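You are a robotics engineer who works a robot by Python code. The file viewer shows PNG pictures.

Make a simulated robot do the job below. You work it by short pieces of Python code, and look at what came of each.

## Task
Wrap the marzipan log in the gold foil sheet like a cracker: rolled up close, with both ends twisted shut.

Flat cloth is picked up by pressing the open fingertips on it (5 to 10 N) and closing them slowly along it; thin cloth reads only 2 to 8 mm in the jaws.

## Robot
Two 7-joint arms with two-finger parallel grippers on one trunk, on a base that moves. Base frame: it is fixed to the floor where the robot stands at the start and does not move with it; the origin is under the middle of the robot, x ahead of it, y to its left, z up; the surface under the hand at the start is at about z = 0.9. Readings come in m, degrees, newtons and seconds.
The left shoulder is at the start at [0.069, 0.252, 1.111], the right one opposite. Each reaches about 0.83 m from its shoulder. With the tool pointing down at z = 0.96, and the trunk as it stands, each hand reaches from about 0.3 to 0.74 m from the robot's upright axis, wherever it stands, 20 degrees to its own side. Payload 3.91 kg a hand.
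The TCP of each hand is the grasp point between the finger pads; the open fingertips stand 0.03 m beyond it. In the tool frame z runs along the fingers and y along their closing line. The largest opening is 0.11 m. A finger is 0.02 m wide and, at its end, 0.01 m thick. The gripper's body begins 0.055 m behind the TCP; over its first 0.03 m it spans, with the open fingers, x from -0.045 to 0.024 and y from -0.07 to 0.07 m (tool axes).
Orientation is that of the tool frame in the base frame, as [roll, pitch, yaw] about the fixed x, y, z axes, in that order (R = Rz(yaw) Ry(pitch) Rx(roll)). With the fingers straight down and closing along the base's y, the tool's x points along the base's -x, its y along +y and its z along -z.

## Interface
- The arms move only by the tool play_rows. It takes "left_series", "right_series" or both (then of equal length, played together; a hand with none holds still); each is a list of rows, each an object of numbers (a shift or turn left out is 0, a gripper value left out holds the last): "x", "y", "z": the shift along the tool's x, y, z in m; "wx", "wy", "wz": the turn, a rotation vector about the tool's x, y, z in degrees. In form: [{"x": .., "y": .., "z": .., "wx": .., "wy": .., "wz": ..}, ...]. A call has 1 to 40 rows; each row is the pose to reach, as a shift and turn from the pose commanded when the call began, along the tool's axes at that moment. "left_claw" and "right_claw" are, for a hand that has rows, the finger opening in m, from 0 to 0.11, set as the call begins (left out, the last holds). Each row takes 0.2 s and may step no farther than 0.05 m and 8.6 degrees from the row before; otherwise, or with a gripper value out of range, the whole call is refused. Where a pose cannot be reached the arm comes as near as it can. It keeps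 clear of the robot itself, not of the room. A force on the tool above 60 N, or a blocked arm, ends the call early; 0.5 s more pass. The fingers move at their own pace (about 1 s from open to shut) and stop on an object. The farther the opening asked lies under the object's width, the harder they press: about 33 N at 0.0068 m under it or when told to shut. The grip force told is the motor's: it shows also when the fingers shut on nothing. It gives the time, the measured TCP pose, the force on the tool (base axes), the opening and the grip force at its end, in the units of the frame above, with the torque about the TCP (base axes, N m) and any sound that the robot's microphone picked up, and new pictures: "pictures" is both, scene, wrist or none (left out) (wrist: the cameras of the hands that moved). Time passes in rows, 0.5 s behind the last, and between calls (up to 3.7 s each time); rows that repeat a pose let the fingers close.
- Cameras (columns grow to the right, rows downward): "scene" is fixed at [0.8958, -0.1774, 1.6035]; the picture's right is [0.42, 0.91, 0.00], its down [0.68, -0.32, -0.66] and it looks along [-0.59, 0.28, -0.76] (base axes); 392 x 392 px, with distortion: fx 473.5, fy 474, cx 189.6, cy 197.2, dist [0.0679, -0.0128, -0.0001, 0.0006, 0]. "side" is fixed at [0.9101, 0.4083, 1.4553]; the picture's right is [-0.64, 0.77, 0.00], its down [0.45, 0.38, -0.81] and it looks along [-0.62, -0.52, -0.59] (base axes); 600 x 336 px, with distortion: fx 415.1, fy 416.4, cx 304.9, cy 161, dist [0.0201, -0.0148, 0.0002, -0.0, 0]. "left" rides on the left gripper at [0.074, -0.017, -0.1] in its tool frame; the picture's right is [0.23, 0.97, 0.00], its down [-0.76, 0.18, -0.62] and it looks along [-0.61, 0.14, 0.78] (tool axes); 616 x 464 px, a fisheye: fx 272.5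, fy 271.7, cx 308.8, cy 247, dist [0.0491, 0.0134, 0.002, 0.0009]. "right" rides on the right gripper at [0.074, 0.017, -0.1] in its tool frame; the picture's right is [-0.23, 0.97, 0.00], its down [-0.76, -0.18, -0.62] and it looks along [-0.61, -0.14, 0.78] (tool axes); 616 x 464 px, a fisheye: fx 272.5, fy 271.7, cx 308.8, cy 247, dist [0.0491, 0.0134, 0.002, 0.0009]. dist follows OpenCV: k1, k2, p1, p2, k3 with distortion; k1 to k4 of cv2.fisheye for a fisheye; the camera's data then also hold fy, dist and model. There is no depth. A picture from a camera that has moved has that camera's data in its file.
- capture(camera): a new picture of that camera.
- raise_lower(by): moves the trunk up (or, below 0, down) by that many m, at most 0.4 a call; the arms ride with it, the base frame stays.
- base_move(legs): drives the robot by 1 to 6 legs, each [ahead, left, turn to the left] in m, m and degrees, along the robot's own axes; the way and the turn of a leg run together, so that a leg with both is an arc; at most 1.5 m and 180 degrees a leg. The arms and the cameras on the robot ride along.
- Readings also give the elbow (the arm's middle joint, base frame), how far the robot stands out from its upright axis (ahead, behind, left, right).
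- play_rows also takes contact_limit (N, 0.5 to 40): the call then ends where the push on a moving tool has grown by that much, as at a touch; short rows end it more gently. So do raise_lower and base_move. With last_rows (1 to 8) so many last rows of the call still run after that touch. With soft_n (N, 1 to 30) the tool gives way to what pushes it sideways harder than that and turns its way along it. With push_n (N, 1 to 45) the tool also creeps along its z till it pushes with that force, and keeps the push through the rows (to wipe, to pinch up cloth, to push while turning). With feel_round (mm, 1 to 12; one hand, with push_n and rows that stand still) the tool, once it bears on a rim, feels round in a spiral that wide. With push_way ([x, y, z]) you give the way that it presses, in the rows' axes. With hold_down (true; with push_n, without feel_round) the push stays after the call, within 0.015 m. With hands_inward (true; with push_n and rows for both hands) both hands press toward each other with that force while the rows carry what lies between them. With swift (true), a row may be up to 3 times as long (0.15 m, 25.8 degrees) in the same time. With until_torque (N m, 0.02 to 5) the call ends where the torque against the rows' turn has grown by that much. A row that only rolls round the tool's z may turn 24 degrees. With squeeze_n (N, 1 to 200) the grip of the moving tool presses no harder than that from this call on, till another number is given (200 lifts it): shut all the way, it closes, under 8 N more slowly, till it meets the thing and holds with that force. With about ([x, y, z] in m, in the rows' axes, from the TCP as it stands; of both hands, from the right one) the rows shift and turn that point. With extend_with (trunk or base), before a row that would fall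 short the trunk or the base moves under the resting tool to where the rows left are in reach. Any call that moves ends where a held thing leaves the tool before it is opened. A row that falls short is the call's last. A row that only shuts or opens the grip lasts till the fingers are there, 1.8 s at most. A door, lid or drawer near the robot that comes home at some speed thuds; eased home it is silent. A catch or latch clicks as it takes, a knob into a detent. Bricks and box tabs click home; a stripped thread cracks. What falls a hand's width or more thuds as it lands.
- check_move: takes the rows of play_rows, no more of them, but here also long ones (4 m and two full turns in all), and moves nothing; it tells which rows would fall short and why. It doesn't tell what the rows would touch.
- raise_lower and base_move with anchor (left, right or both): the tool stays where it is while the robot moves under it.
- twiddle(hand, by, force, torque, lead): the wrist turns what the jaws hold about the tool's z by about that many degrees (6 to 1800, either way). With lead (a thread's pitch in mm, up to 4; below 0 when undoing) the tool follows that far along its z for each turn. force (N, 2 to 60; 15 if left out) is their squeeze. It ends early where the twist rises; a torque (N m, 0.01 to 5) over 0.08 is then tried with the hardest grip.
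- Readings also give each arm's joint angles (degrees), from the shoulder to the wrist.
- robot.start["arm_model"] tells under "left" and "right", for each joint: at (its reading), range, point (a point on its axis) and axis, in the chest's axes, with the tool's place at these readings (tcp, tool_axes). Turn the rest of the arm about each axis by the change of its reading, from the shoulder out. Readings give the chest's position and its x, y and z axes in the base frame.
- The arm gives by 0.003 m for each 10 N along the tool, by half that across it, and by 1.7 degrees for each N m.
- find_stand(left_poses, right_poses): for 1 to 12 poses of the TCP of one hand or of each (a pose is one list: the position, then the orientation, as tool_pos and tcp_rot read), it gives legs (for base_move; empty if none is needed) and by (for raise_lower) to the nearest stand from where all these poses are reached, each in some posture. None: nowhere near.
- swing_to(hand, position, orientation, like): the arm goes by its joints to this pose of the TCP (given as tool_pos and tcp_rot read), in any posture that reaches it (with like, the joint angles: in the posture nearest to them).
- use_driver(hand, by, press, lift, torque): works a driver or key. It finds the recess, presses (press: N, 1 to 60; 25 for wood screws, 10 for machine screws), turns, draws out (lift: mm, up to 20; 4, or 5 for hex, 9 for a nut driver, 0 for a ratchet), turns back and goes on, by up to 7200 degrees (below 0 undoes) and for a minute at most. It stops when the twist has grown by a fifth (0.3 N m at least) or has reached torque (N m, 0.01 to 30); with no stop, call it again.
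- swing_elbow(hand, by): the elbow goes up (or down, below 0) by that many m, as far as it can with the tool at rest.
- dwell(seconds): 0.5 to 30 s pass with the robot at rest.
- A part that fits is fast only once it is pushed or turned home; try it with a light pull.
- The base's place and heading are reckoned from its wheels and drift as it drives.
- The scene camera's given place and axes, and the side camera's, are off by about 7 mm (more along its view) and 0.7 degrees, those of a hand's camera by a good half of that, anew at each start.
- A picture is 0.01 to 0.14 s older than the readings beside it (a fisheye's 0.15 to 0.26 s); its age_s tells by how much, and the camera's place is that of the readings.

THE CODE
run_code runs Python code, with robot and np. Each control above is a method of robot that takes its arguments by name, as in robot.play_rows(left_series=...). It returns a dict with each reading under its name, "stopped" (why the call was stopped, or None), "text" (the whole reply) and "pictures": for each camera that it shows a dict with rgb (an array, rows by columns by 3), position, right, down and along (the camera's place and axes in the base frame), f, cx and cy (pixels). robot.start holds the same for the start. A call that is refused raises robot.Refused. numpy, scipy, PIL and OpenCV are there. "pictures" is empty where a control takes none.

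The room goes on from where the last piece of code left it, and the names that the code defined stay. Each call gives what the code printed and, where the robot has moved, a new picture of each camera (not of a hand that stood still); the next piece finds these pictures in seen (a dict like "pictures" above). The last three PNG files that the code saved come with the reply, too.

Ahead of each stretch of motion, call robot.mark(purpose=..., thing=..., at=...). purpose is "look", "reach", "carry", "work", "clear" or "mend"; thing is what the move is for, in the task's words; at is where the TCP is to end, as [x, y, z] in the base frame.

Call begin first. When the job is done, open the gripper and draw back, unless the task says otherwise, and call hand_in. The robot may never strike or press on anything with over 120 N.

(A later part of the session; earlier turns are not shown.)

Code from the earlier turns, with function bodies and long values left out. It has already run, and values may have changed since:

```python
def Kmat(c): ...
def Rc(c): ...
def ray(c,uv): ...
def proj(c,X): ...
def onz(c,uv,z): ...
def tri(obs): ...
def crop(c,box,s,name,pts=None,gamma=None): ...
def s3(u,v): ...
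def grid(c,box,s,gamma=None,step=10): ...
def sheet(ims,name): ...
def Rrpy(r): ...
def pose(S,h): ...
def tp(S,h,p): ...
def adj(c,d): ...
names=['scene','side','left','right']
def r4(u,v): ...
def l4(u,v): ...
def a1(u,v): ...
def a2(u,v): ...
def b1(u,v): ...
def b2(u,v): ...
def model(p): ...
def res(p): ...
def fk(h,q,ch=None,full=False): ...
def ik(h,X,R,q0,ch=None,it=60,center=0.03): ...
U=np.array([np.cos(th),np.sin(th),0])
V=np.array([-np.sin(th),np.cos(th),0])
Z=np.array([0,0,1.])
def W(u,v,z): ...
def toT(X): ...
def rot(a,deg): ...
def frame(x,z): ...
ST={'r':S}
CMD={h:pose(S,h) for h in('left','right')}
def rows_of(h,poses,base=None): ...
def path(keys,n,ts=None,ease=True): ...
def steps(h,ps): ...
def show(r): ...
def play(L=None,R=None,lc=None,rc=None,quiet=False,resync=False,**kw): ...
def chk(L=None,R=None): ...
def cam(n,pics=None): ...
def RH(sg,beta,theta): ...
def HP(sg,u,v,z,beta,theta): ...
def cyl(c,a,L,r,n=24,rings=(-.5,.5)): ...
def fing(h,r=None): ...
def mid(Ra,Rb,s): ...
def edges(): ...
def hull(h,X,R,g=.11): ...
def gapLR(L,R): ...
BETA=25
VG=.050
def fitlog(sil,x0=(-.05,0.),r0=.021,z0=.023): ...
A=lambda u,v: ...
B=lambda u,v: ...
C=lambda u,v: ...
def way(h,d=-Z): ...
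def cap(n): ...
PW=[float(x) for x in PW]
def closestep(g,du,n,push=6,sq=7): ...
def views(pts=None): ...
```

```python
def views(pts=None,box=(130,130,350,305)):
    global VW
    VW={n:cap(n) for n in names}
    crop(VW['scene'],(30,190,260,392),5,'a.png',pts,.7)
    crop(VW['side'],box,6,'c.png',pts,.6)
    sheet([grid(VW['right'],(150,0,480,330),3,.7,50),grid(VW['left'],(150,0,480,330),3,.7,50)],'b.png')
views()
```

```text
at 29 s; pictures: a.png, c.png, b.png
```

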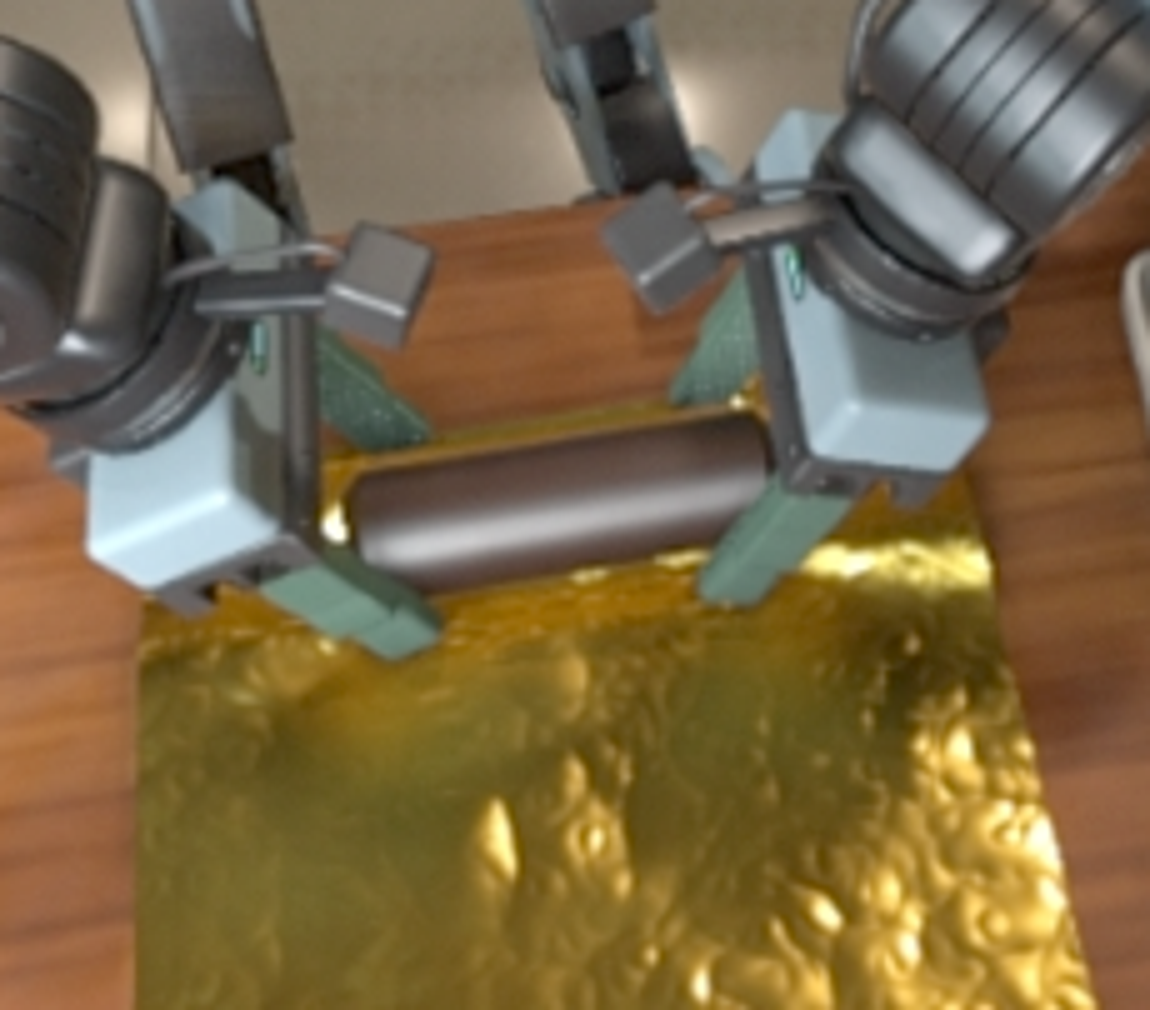

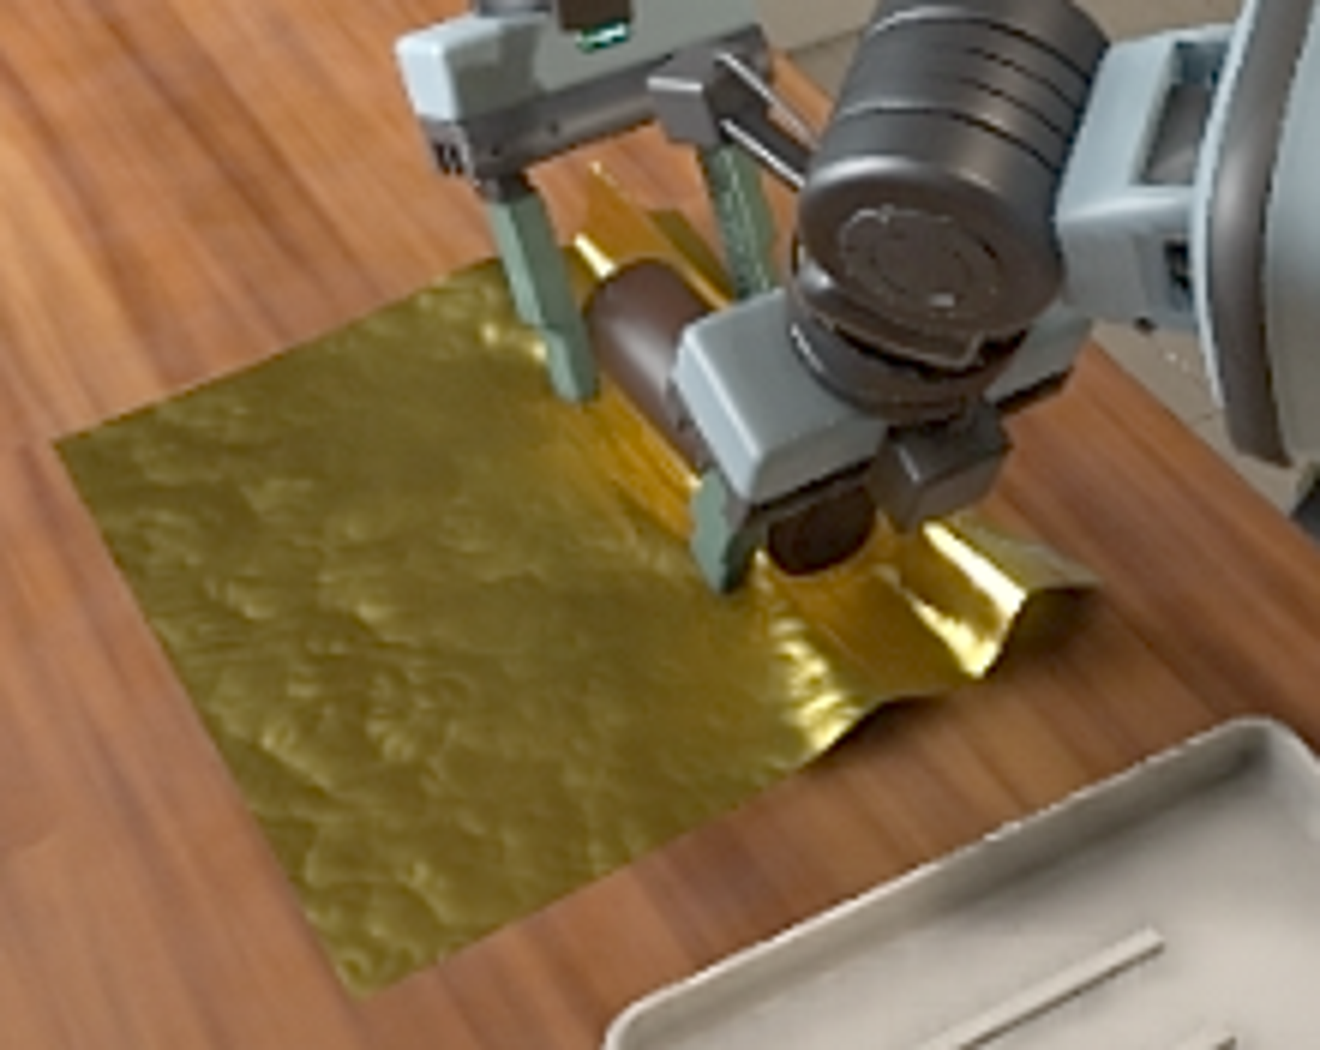

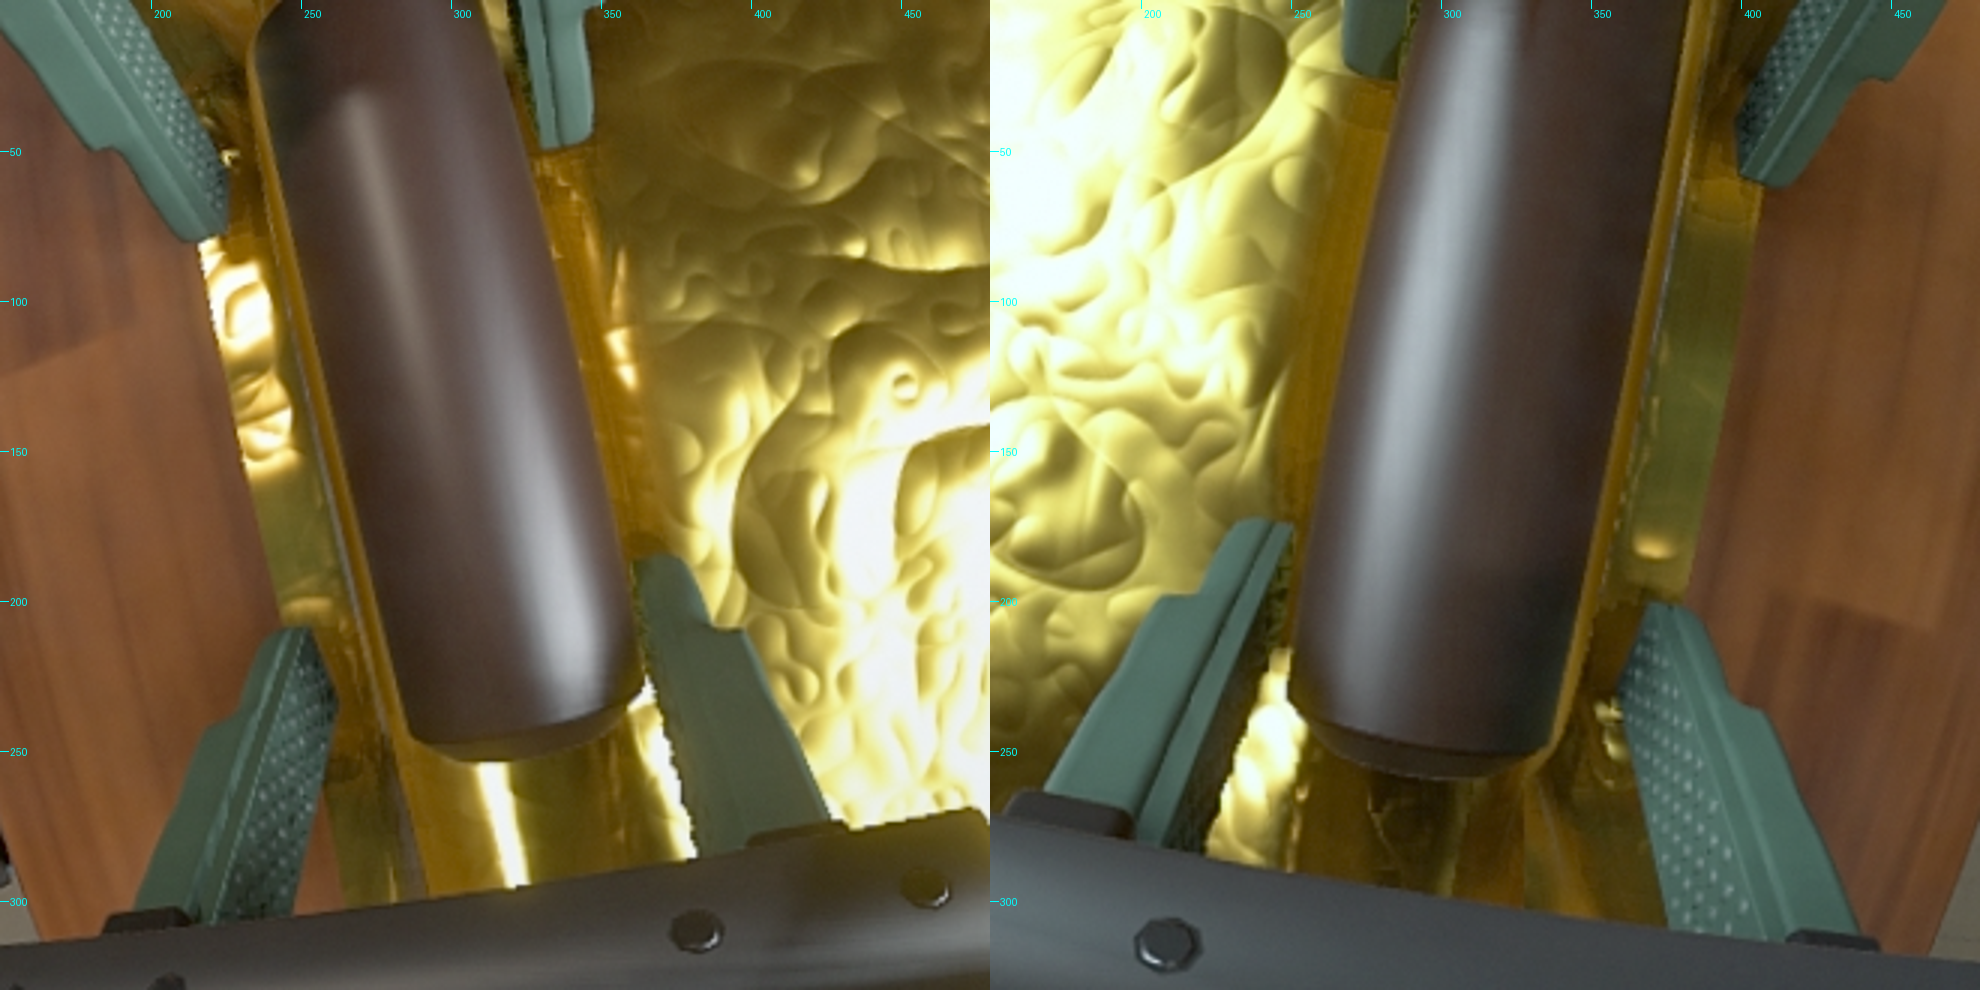

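```python
r=closestep(0.0,.006,4,push=3,sq=7)
r['left_finger_gap'],r['right_finger_gap']
views()
```

```text
t 30.6 stopped None
left tcp [ 0.5237 -0.0165  0.933 ] tipT [-0.0409  0.049   0.0078] rpy [180.0, -25.1, -105.9] F [-2.0, -0.1, 4.4] M [0.03, 0.03, -0.1] gap 0.0443 8.9 q [120.2, 18.5, -94.3, 84.5, -70.9, 67.6, -44.0]
right tcp [ 0.4885 -0.1353  0.9323] tipT [-0.0418 -0.0493  0.0072] rpy [179.9, -25.4, 74.0] F [1.8, 0.4, 1.6] M [0.02, -0.02, -0.03] gap 0.044 9.3 q [117.8, 48.3, -91.1, 113.7, -87.2, 63.7, -9.6]
at 31 s; pictures: scene, right, left, side, a.png, c.png, b.png
```

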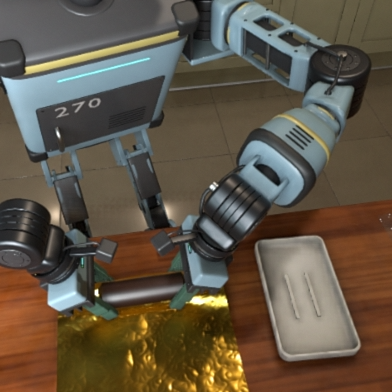

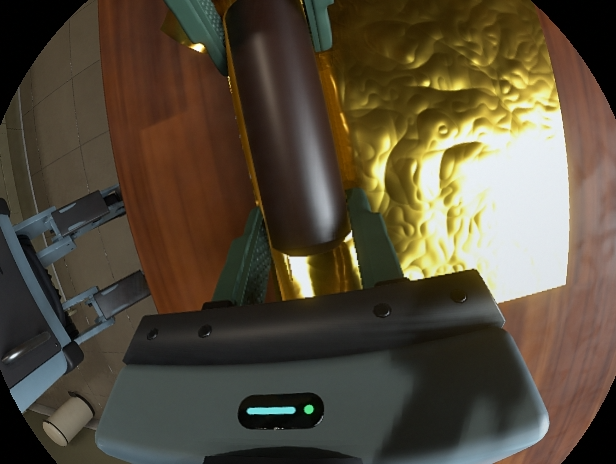

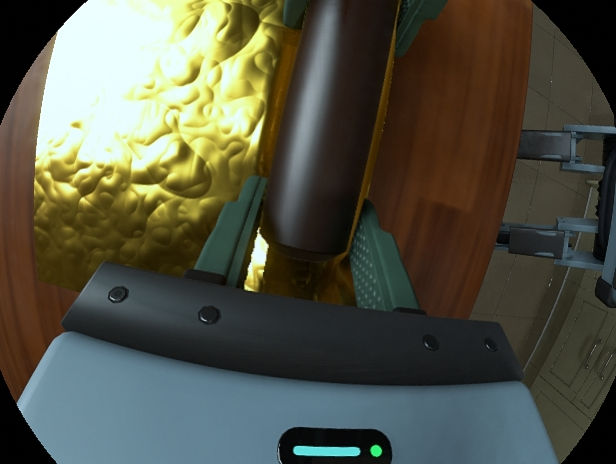

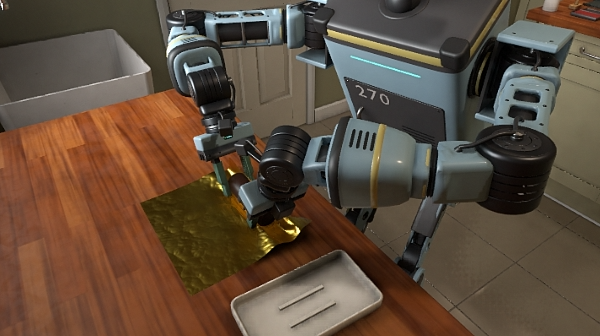

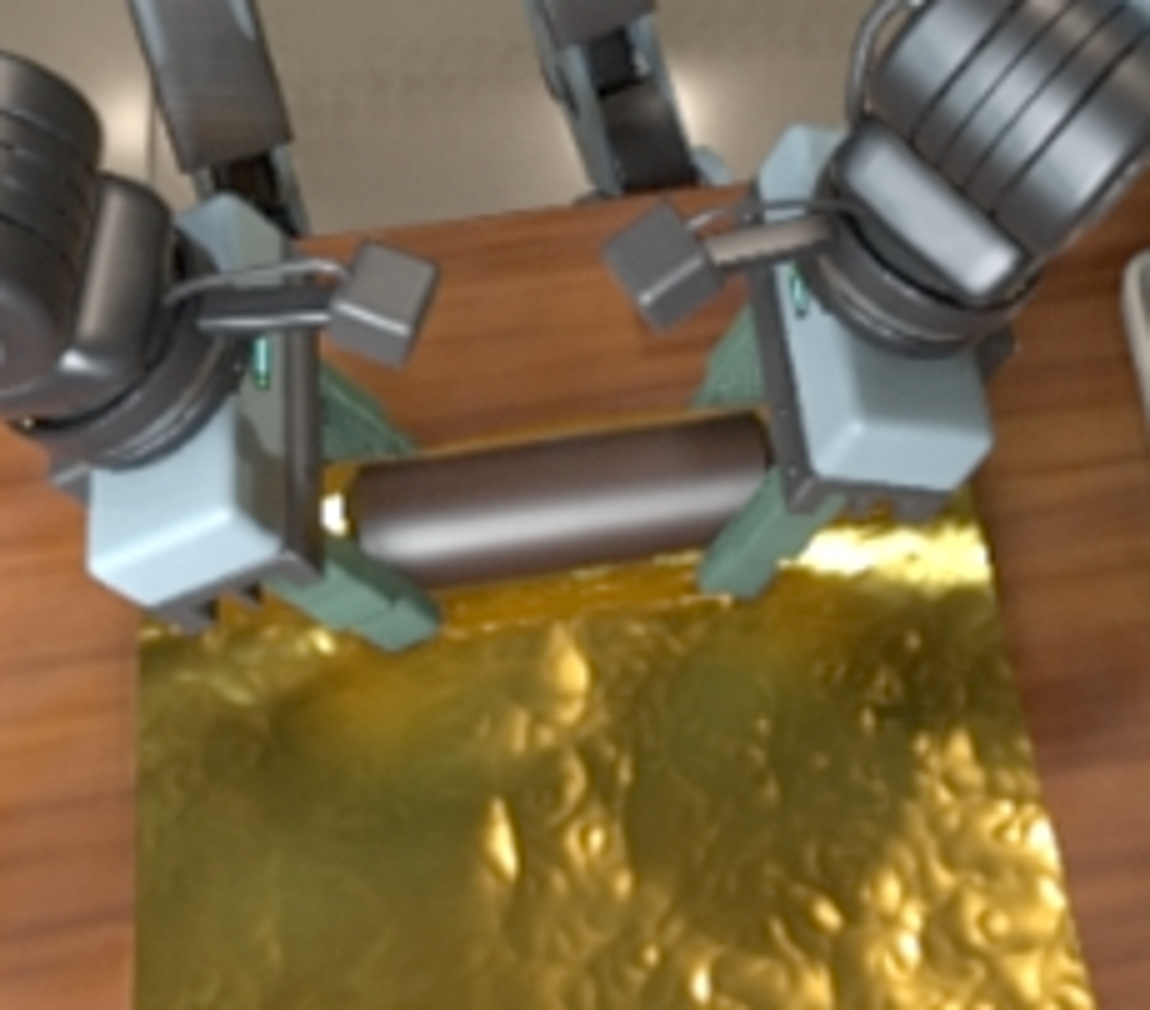

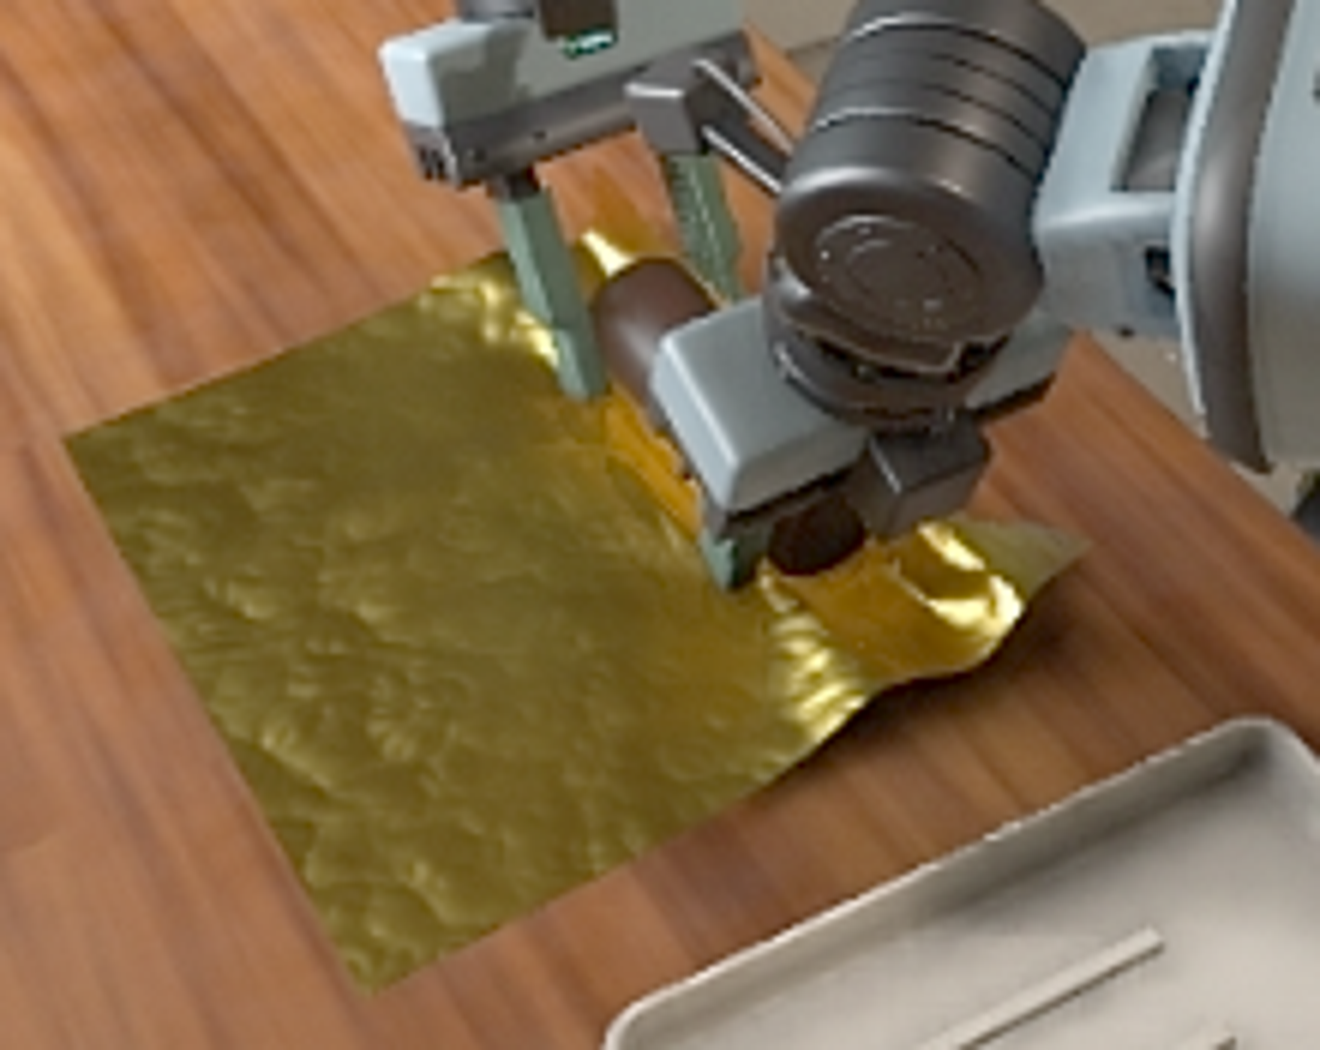

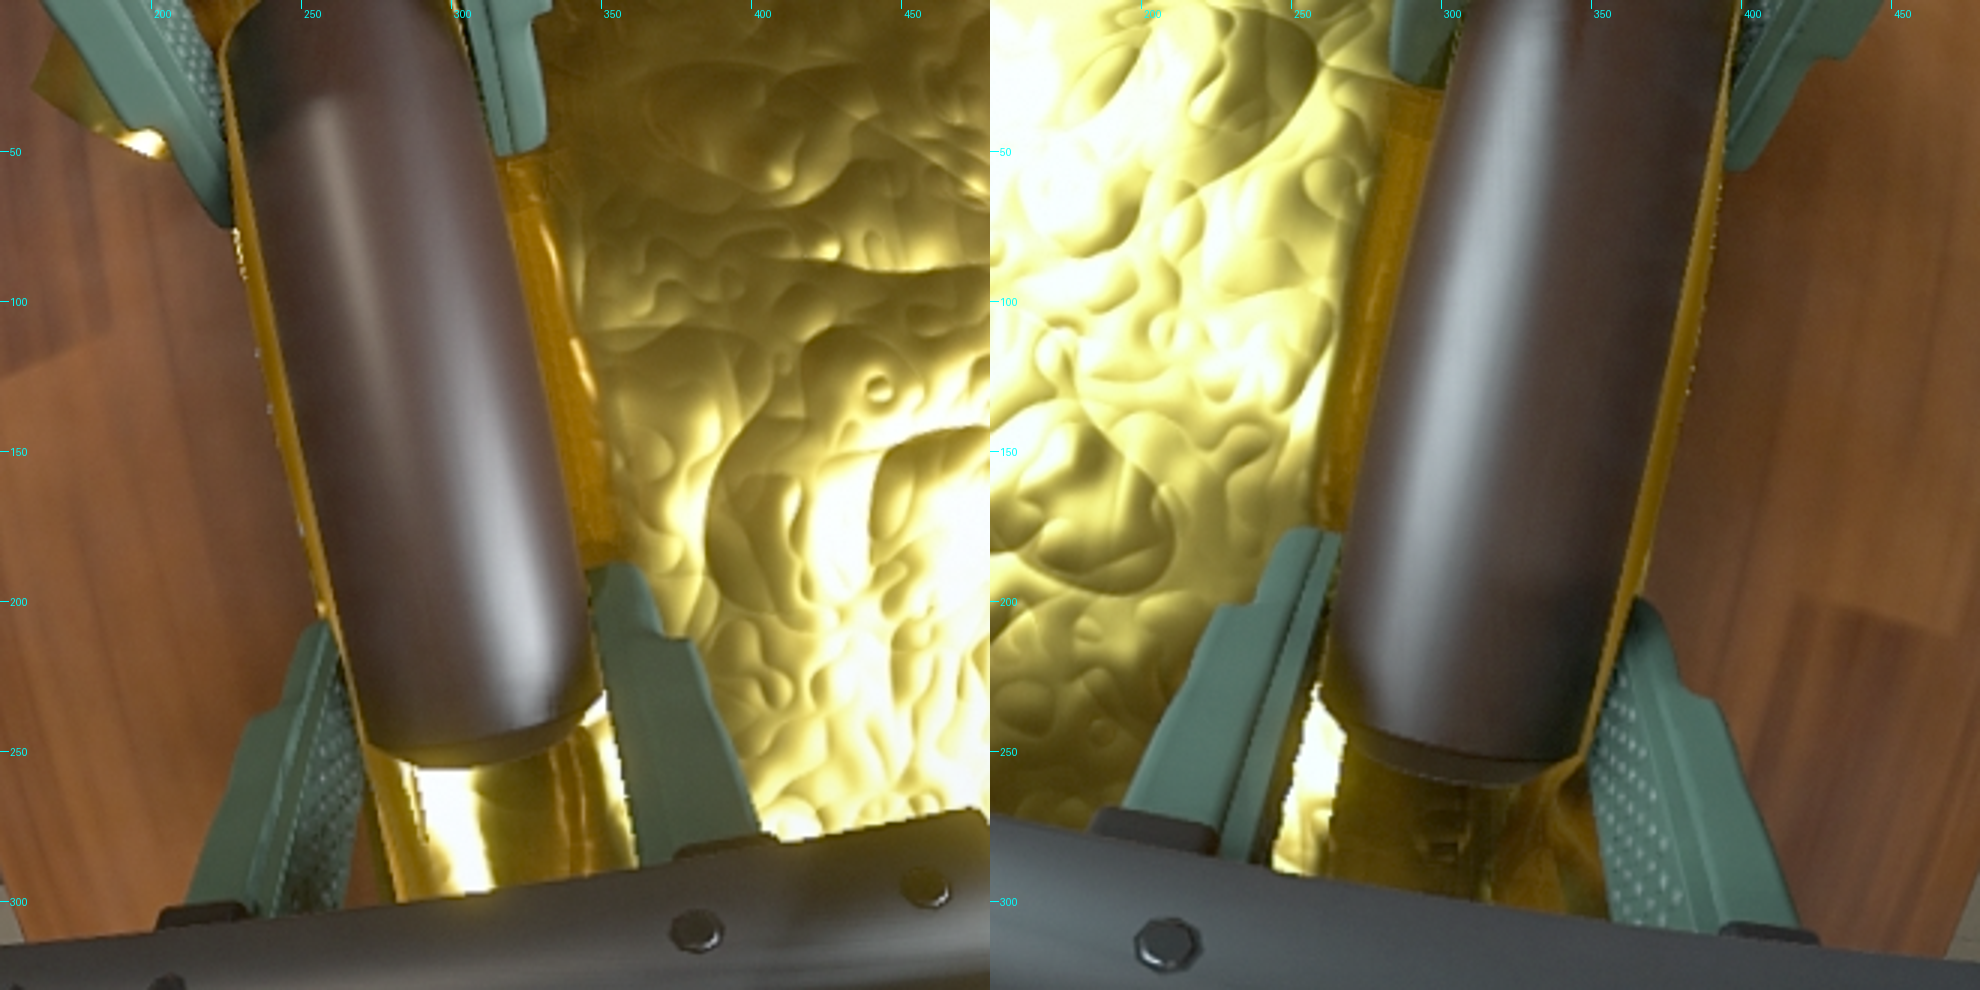

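```python
VG=.047
def GP(sg,u,z,theta,d=0.001,b=0,v=None):
    Rv=rot(V,theta); e=Rv@(-Z); f=Rv@U; R=RH(sg,BETA,theta)
    tip=W(u,sg*(v or VG),z)+(d-.0042)*e+b*f
    return (tip-.03*R[:,2],R)
def both(fn): return [fn(1),fn(-1)]
def sm(n): s=np.arange(1,n+1)/n; return .35*s+.65*(3*s**2-2*s**3)
UA=-.0413; ZA=.0238; T0=-33; T1=33
robot.mark(purpose='work',thing='marzipan log in the foil',at=[float(x) for x in GP(1,UA,ZA,T1)[0]])
r=play([(CMD['left'][0]+Z*.002,CMD['left'][1])],[(CMD['right'][0]+Z*.002,CMD['right'][1])],quiet=True); show(r)
L,Rr=[path([CMD[h],GP(sg,UA,ZA,-8,d=.008,b=-.001),GP(sg,UA,ZA,T0,b=.003)],8,[0,.4,1]) for h,sg in(('left',1),('right',-1))]
print(steps('left',L))
r=play(L,Rr,lc=.058,rc=.058)
views()
```

```text
t 31.2 stopped None
left tcp [ 0.5241 -0.0167  0.9333] tipT [-0.0406  0.0489  0.0081] rpy [179.9, -25.1, -106.0] F [-2.1, -0.1, -1.1] M [0.04, 0.02, -0.06] gap 0.0443 8.3 q [120.2, 18.4, -94.2, 84.4, -70.8, 67.8, -44.1]
right tcp [ 0.4886 -0.1354  0.9324] tipT [-0.0416 -0.0493  0.0073] rpy [179.9, -25.5, 74.0] F [1.2, 1.2, 0.6] M [0.04, -0.02, -0.01] gap 0.044 9.6 q [117.8, 48.3, -91.0, 113.8, -87.2, 63.7, -9.5]
(np.float64(0.0037956940911736), np.float64(6.795247395833335))
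t 33.4 stopped None
left tcp [ 0.5082 -0.0135  0.9476] tipT [-0.042   0.0477  0.0267] rpy [-144.7, -20.6, -120.2] F [-1.1, 0.2, 2.1] M [0.0, 0.05, -0.03] gap 0.0581 0.1 q [122.5, 28.9, -99.0, 111.9, -112.0, 47.1, -20.6]
right tcp [ 0.4779 -0.1288  0.9479] tipT [-0.0389 -0.0463  0.0271] rpy [144.2, -20.5, 88.3] F [-0.2, -1.3, 1.1] M [-0.01, 0.02, 0.03] gap 0.0579 0.1 q [119.2, 48.6, -96.0, 133.8, -131.3, 68.3, 12.7]
at 33 s; pictures: scene, right, left, side, a.png, c.png, b.png
```

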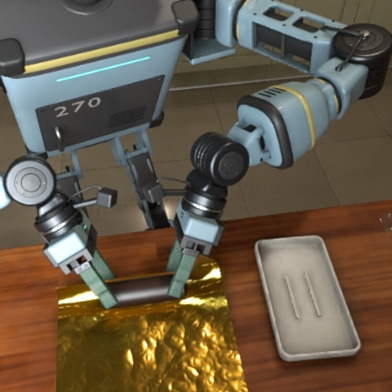

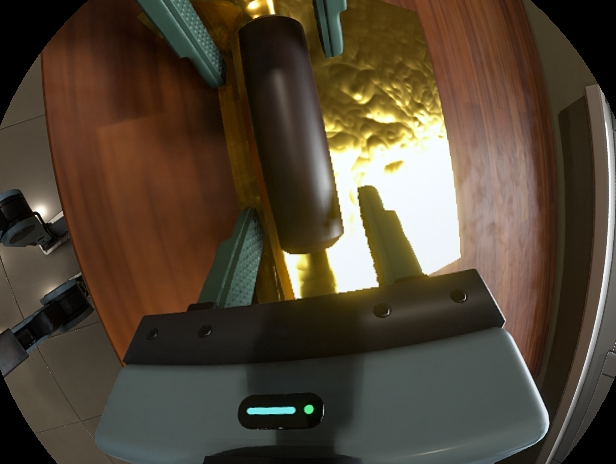

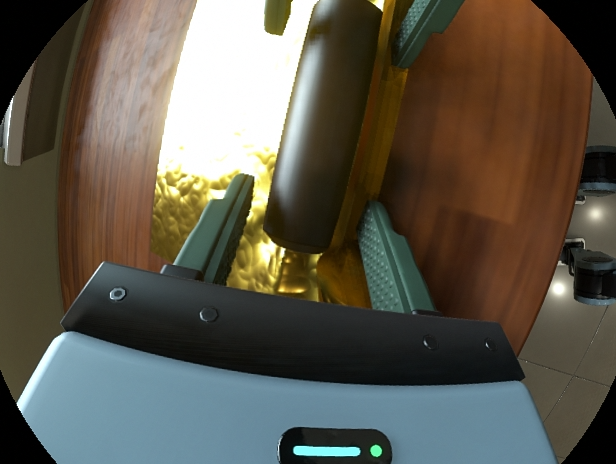

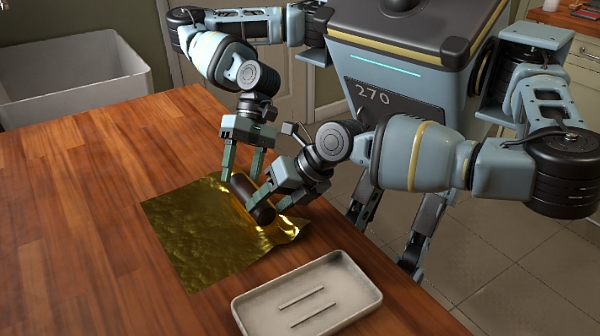

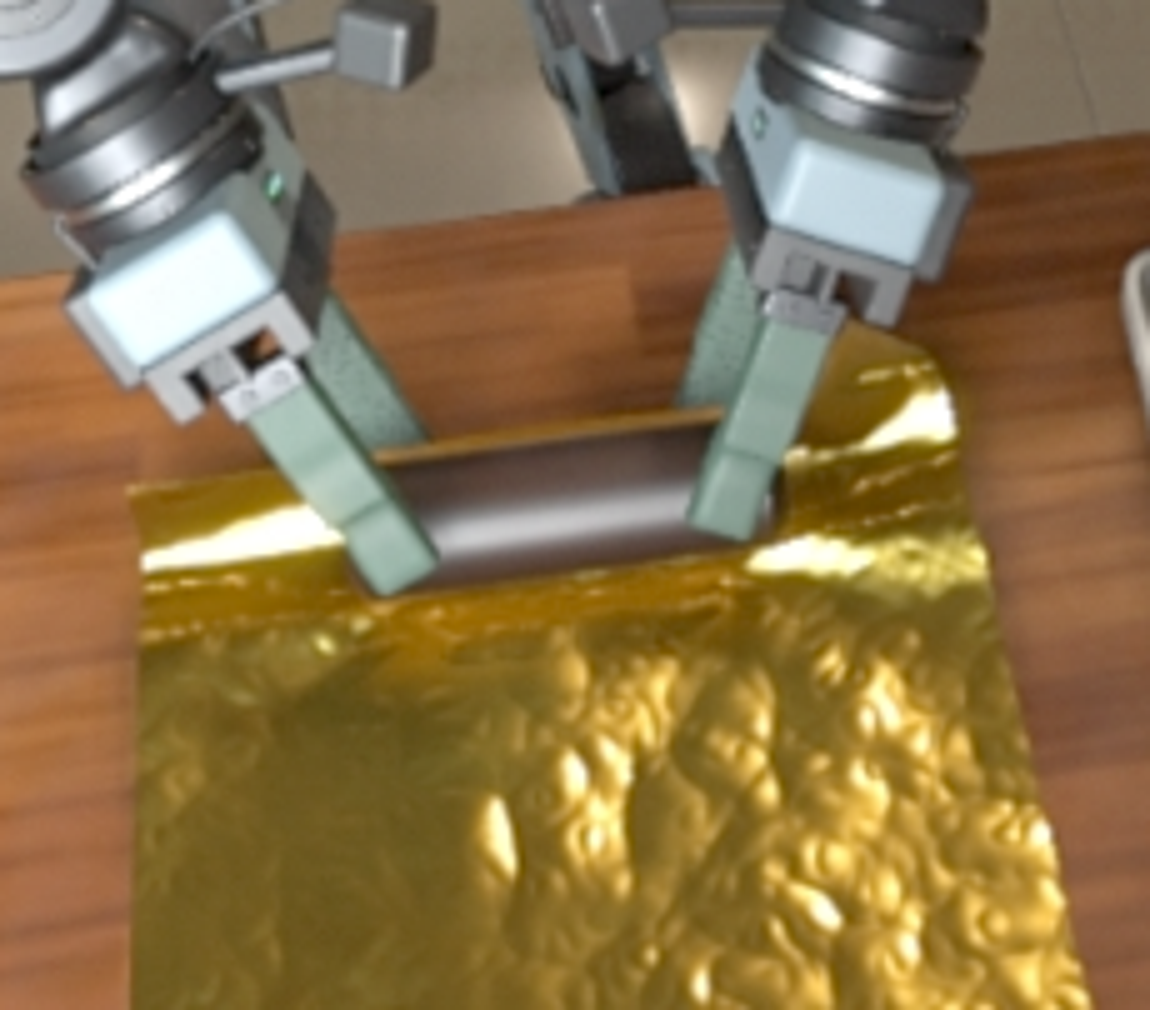

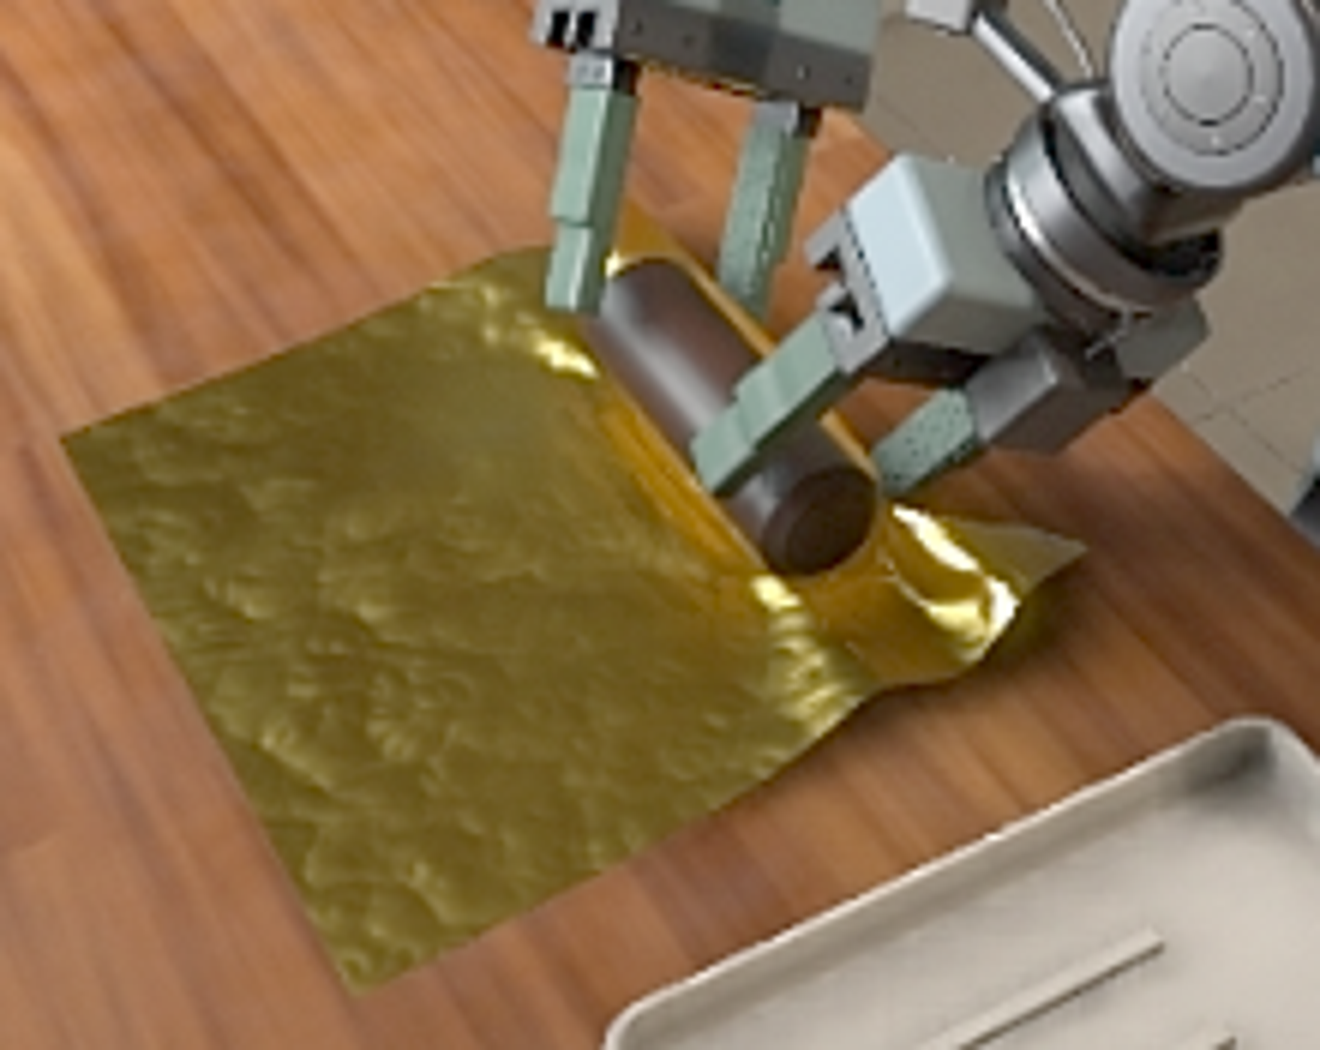

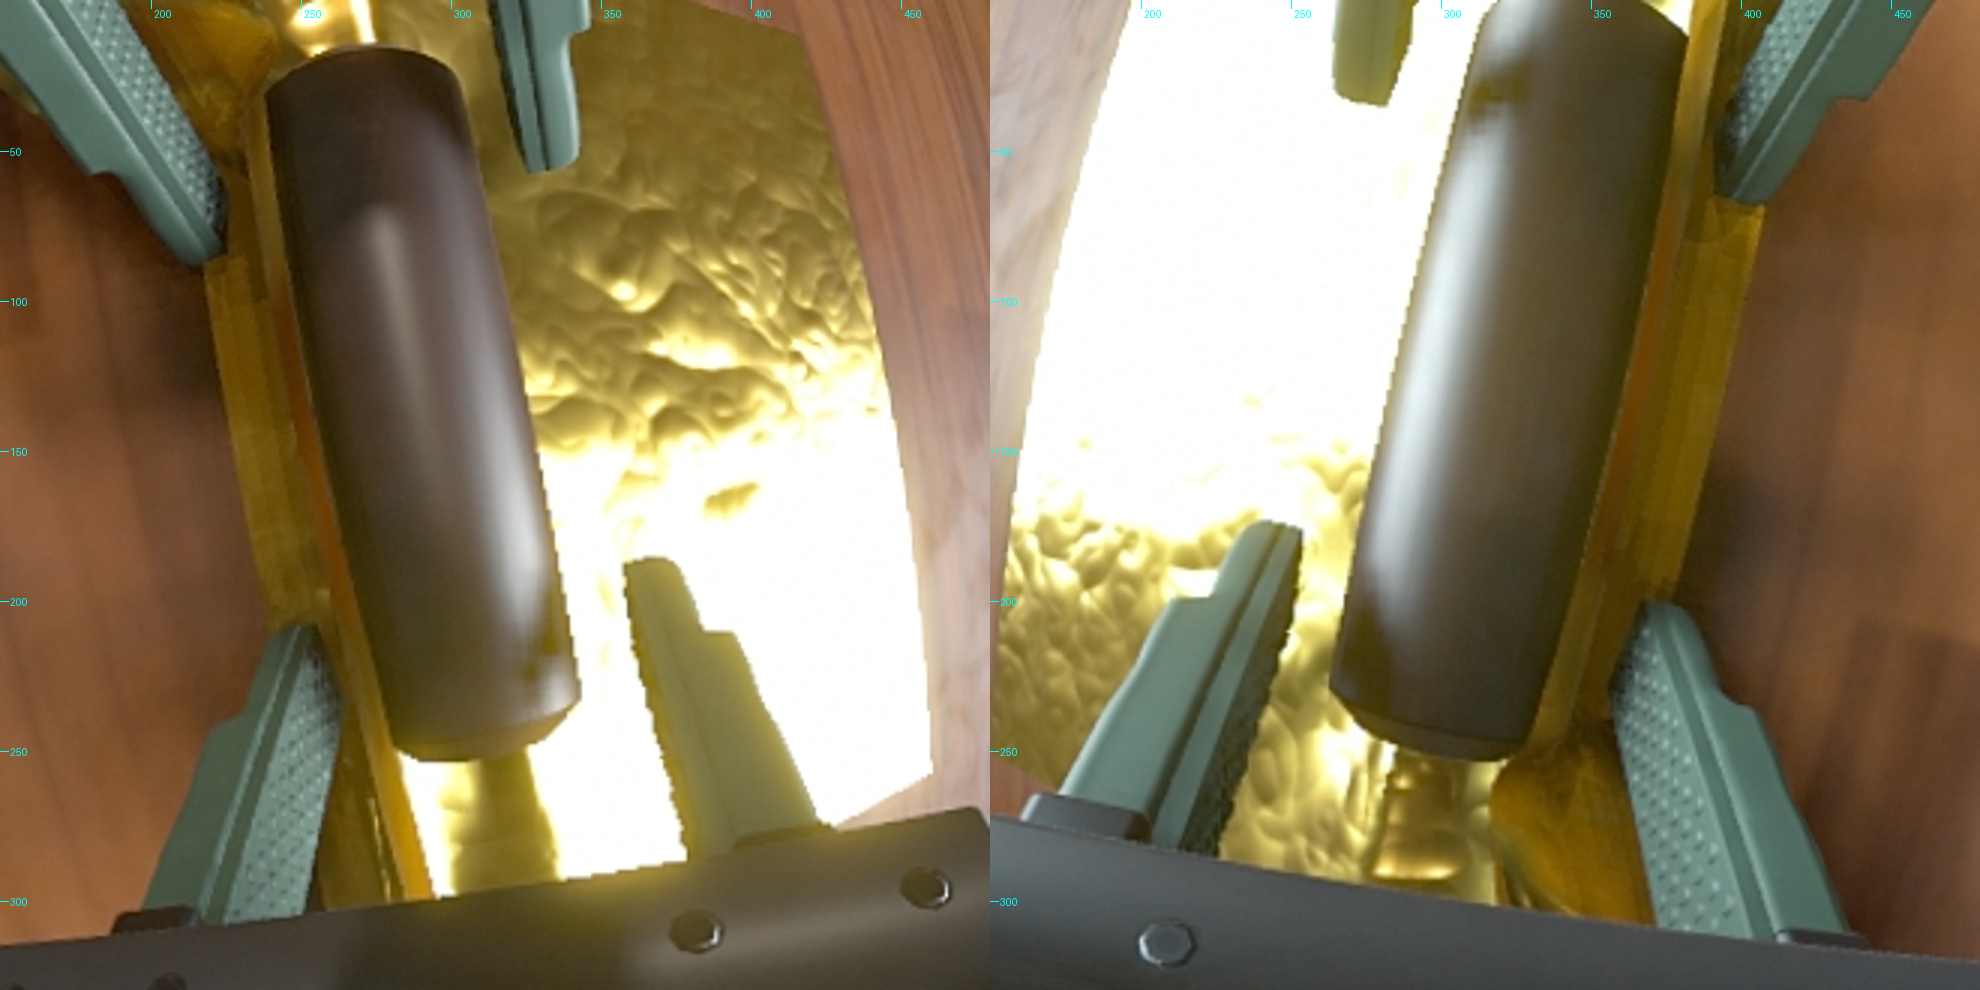

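```python
def sync():
    for h in('left','right'): CMD[h]=pose(ST['r'],h)
def stroke(ua=None,t0=None,t1=None,za=None,sq=10,du=0):
    ua=UA if ua is None else ua; t0=T0 if t0 is None else t0; t1=T1 if t1 is None else t1; za=ZA if za is None else za
    o=[]
    for h,sg in(('left',1),('right',-1)):
        a=path([CMD[h],GP(sg,ua,za,t0)],3)+[GP(sg,ua,za,t0)]
        a+=[GP(sg,ua+du*s,za,t0+(t1-t0)*s) for s in sm(11)]
        o.append(a)
    return play(o[0],o[1],lc=0,rc=0,squeeze_n=sq,push_n=1,push_way=way('left'),resync=True)
sync(); print(way('left'),way('right'))
```

```text
[-0.3518416484047018, 0.5409091396036504, 0.7639533736695593] [-0.35020738125946743, -0.5479135860479281, 0.7597009229528986]
at 33 s; pictures: none, as the robot has not moved
```

```python
def stroke(u0,u1,za,t0=-33,t1=33,sq=10,b=.002,d=.001):
    o=[]
    for h,sg in(('left',1),('right',-1)):
        g0=GP(sg,u0,za,t0,b=b,d=d)
        a=path([CMD[h],g0],2)+[g0]*2
        ub=u0+b*np.cos(np.radians(t0)); zb=za-b*np.sin(np.radians(t0))
        a+=[GP(sg,ub+(u1-ub)*s,zb+.0005*s,t0+(t1-t0)*s,d=d) for s in sm(11)]
        o.append(a)
    return play(o[0],o[1],lc=0,rc=0,squeeze_n=sq)
r=stroke(UA,UA-.002,ZA)
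views()
```

```text
t 36.9 stopped None
left tcp [ 0.5359 -0.0221  0.9486] tipT [-0.0425  0.0471  0.0277] rpy [144.6, -20.8, -92.3] F [-0.6, 0.6, -0.5] M [0.02, -0.03, -0.03] gap 0.0441 8.7 q [117.5, -2.3, -93.0, 39.3, -51.0, 103.2, -53.8]
right tcp [ 0.5029 -0.137   0.9475] tipT [-0.0423 -0.0471  0.0267] rpy [-144.3, -20.8, 59.6] F [-0.4, -0.5, -1.8] M [-0.03, 0.01, 0.01] gap 0.0442 9.5 q [113.1, 40.4, -85.8, 87.7, -54.6, 81.6, -22.2]
at 39 s; pictures: scene, right, left, side, a.png, c.png, b.png
```

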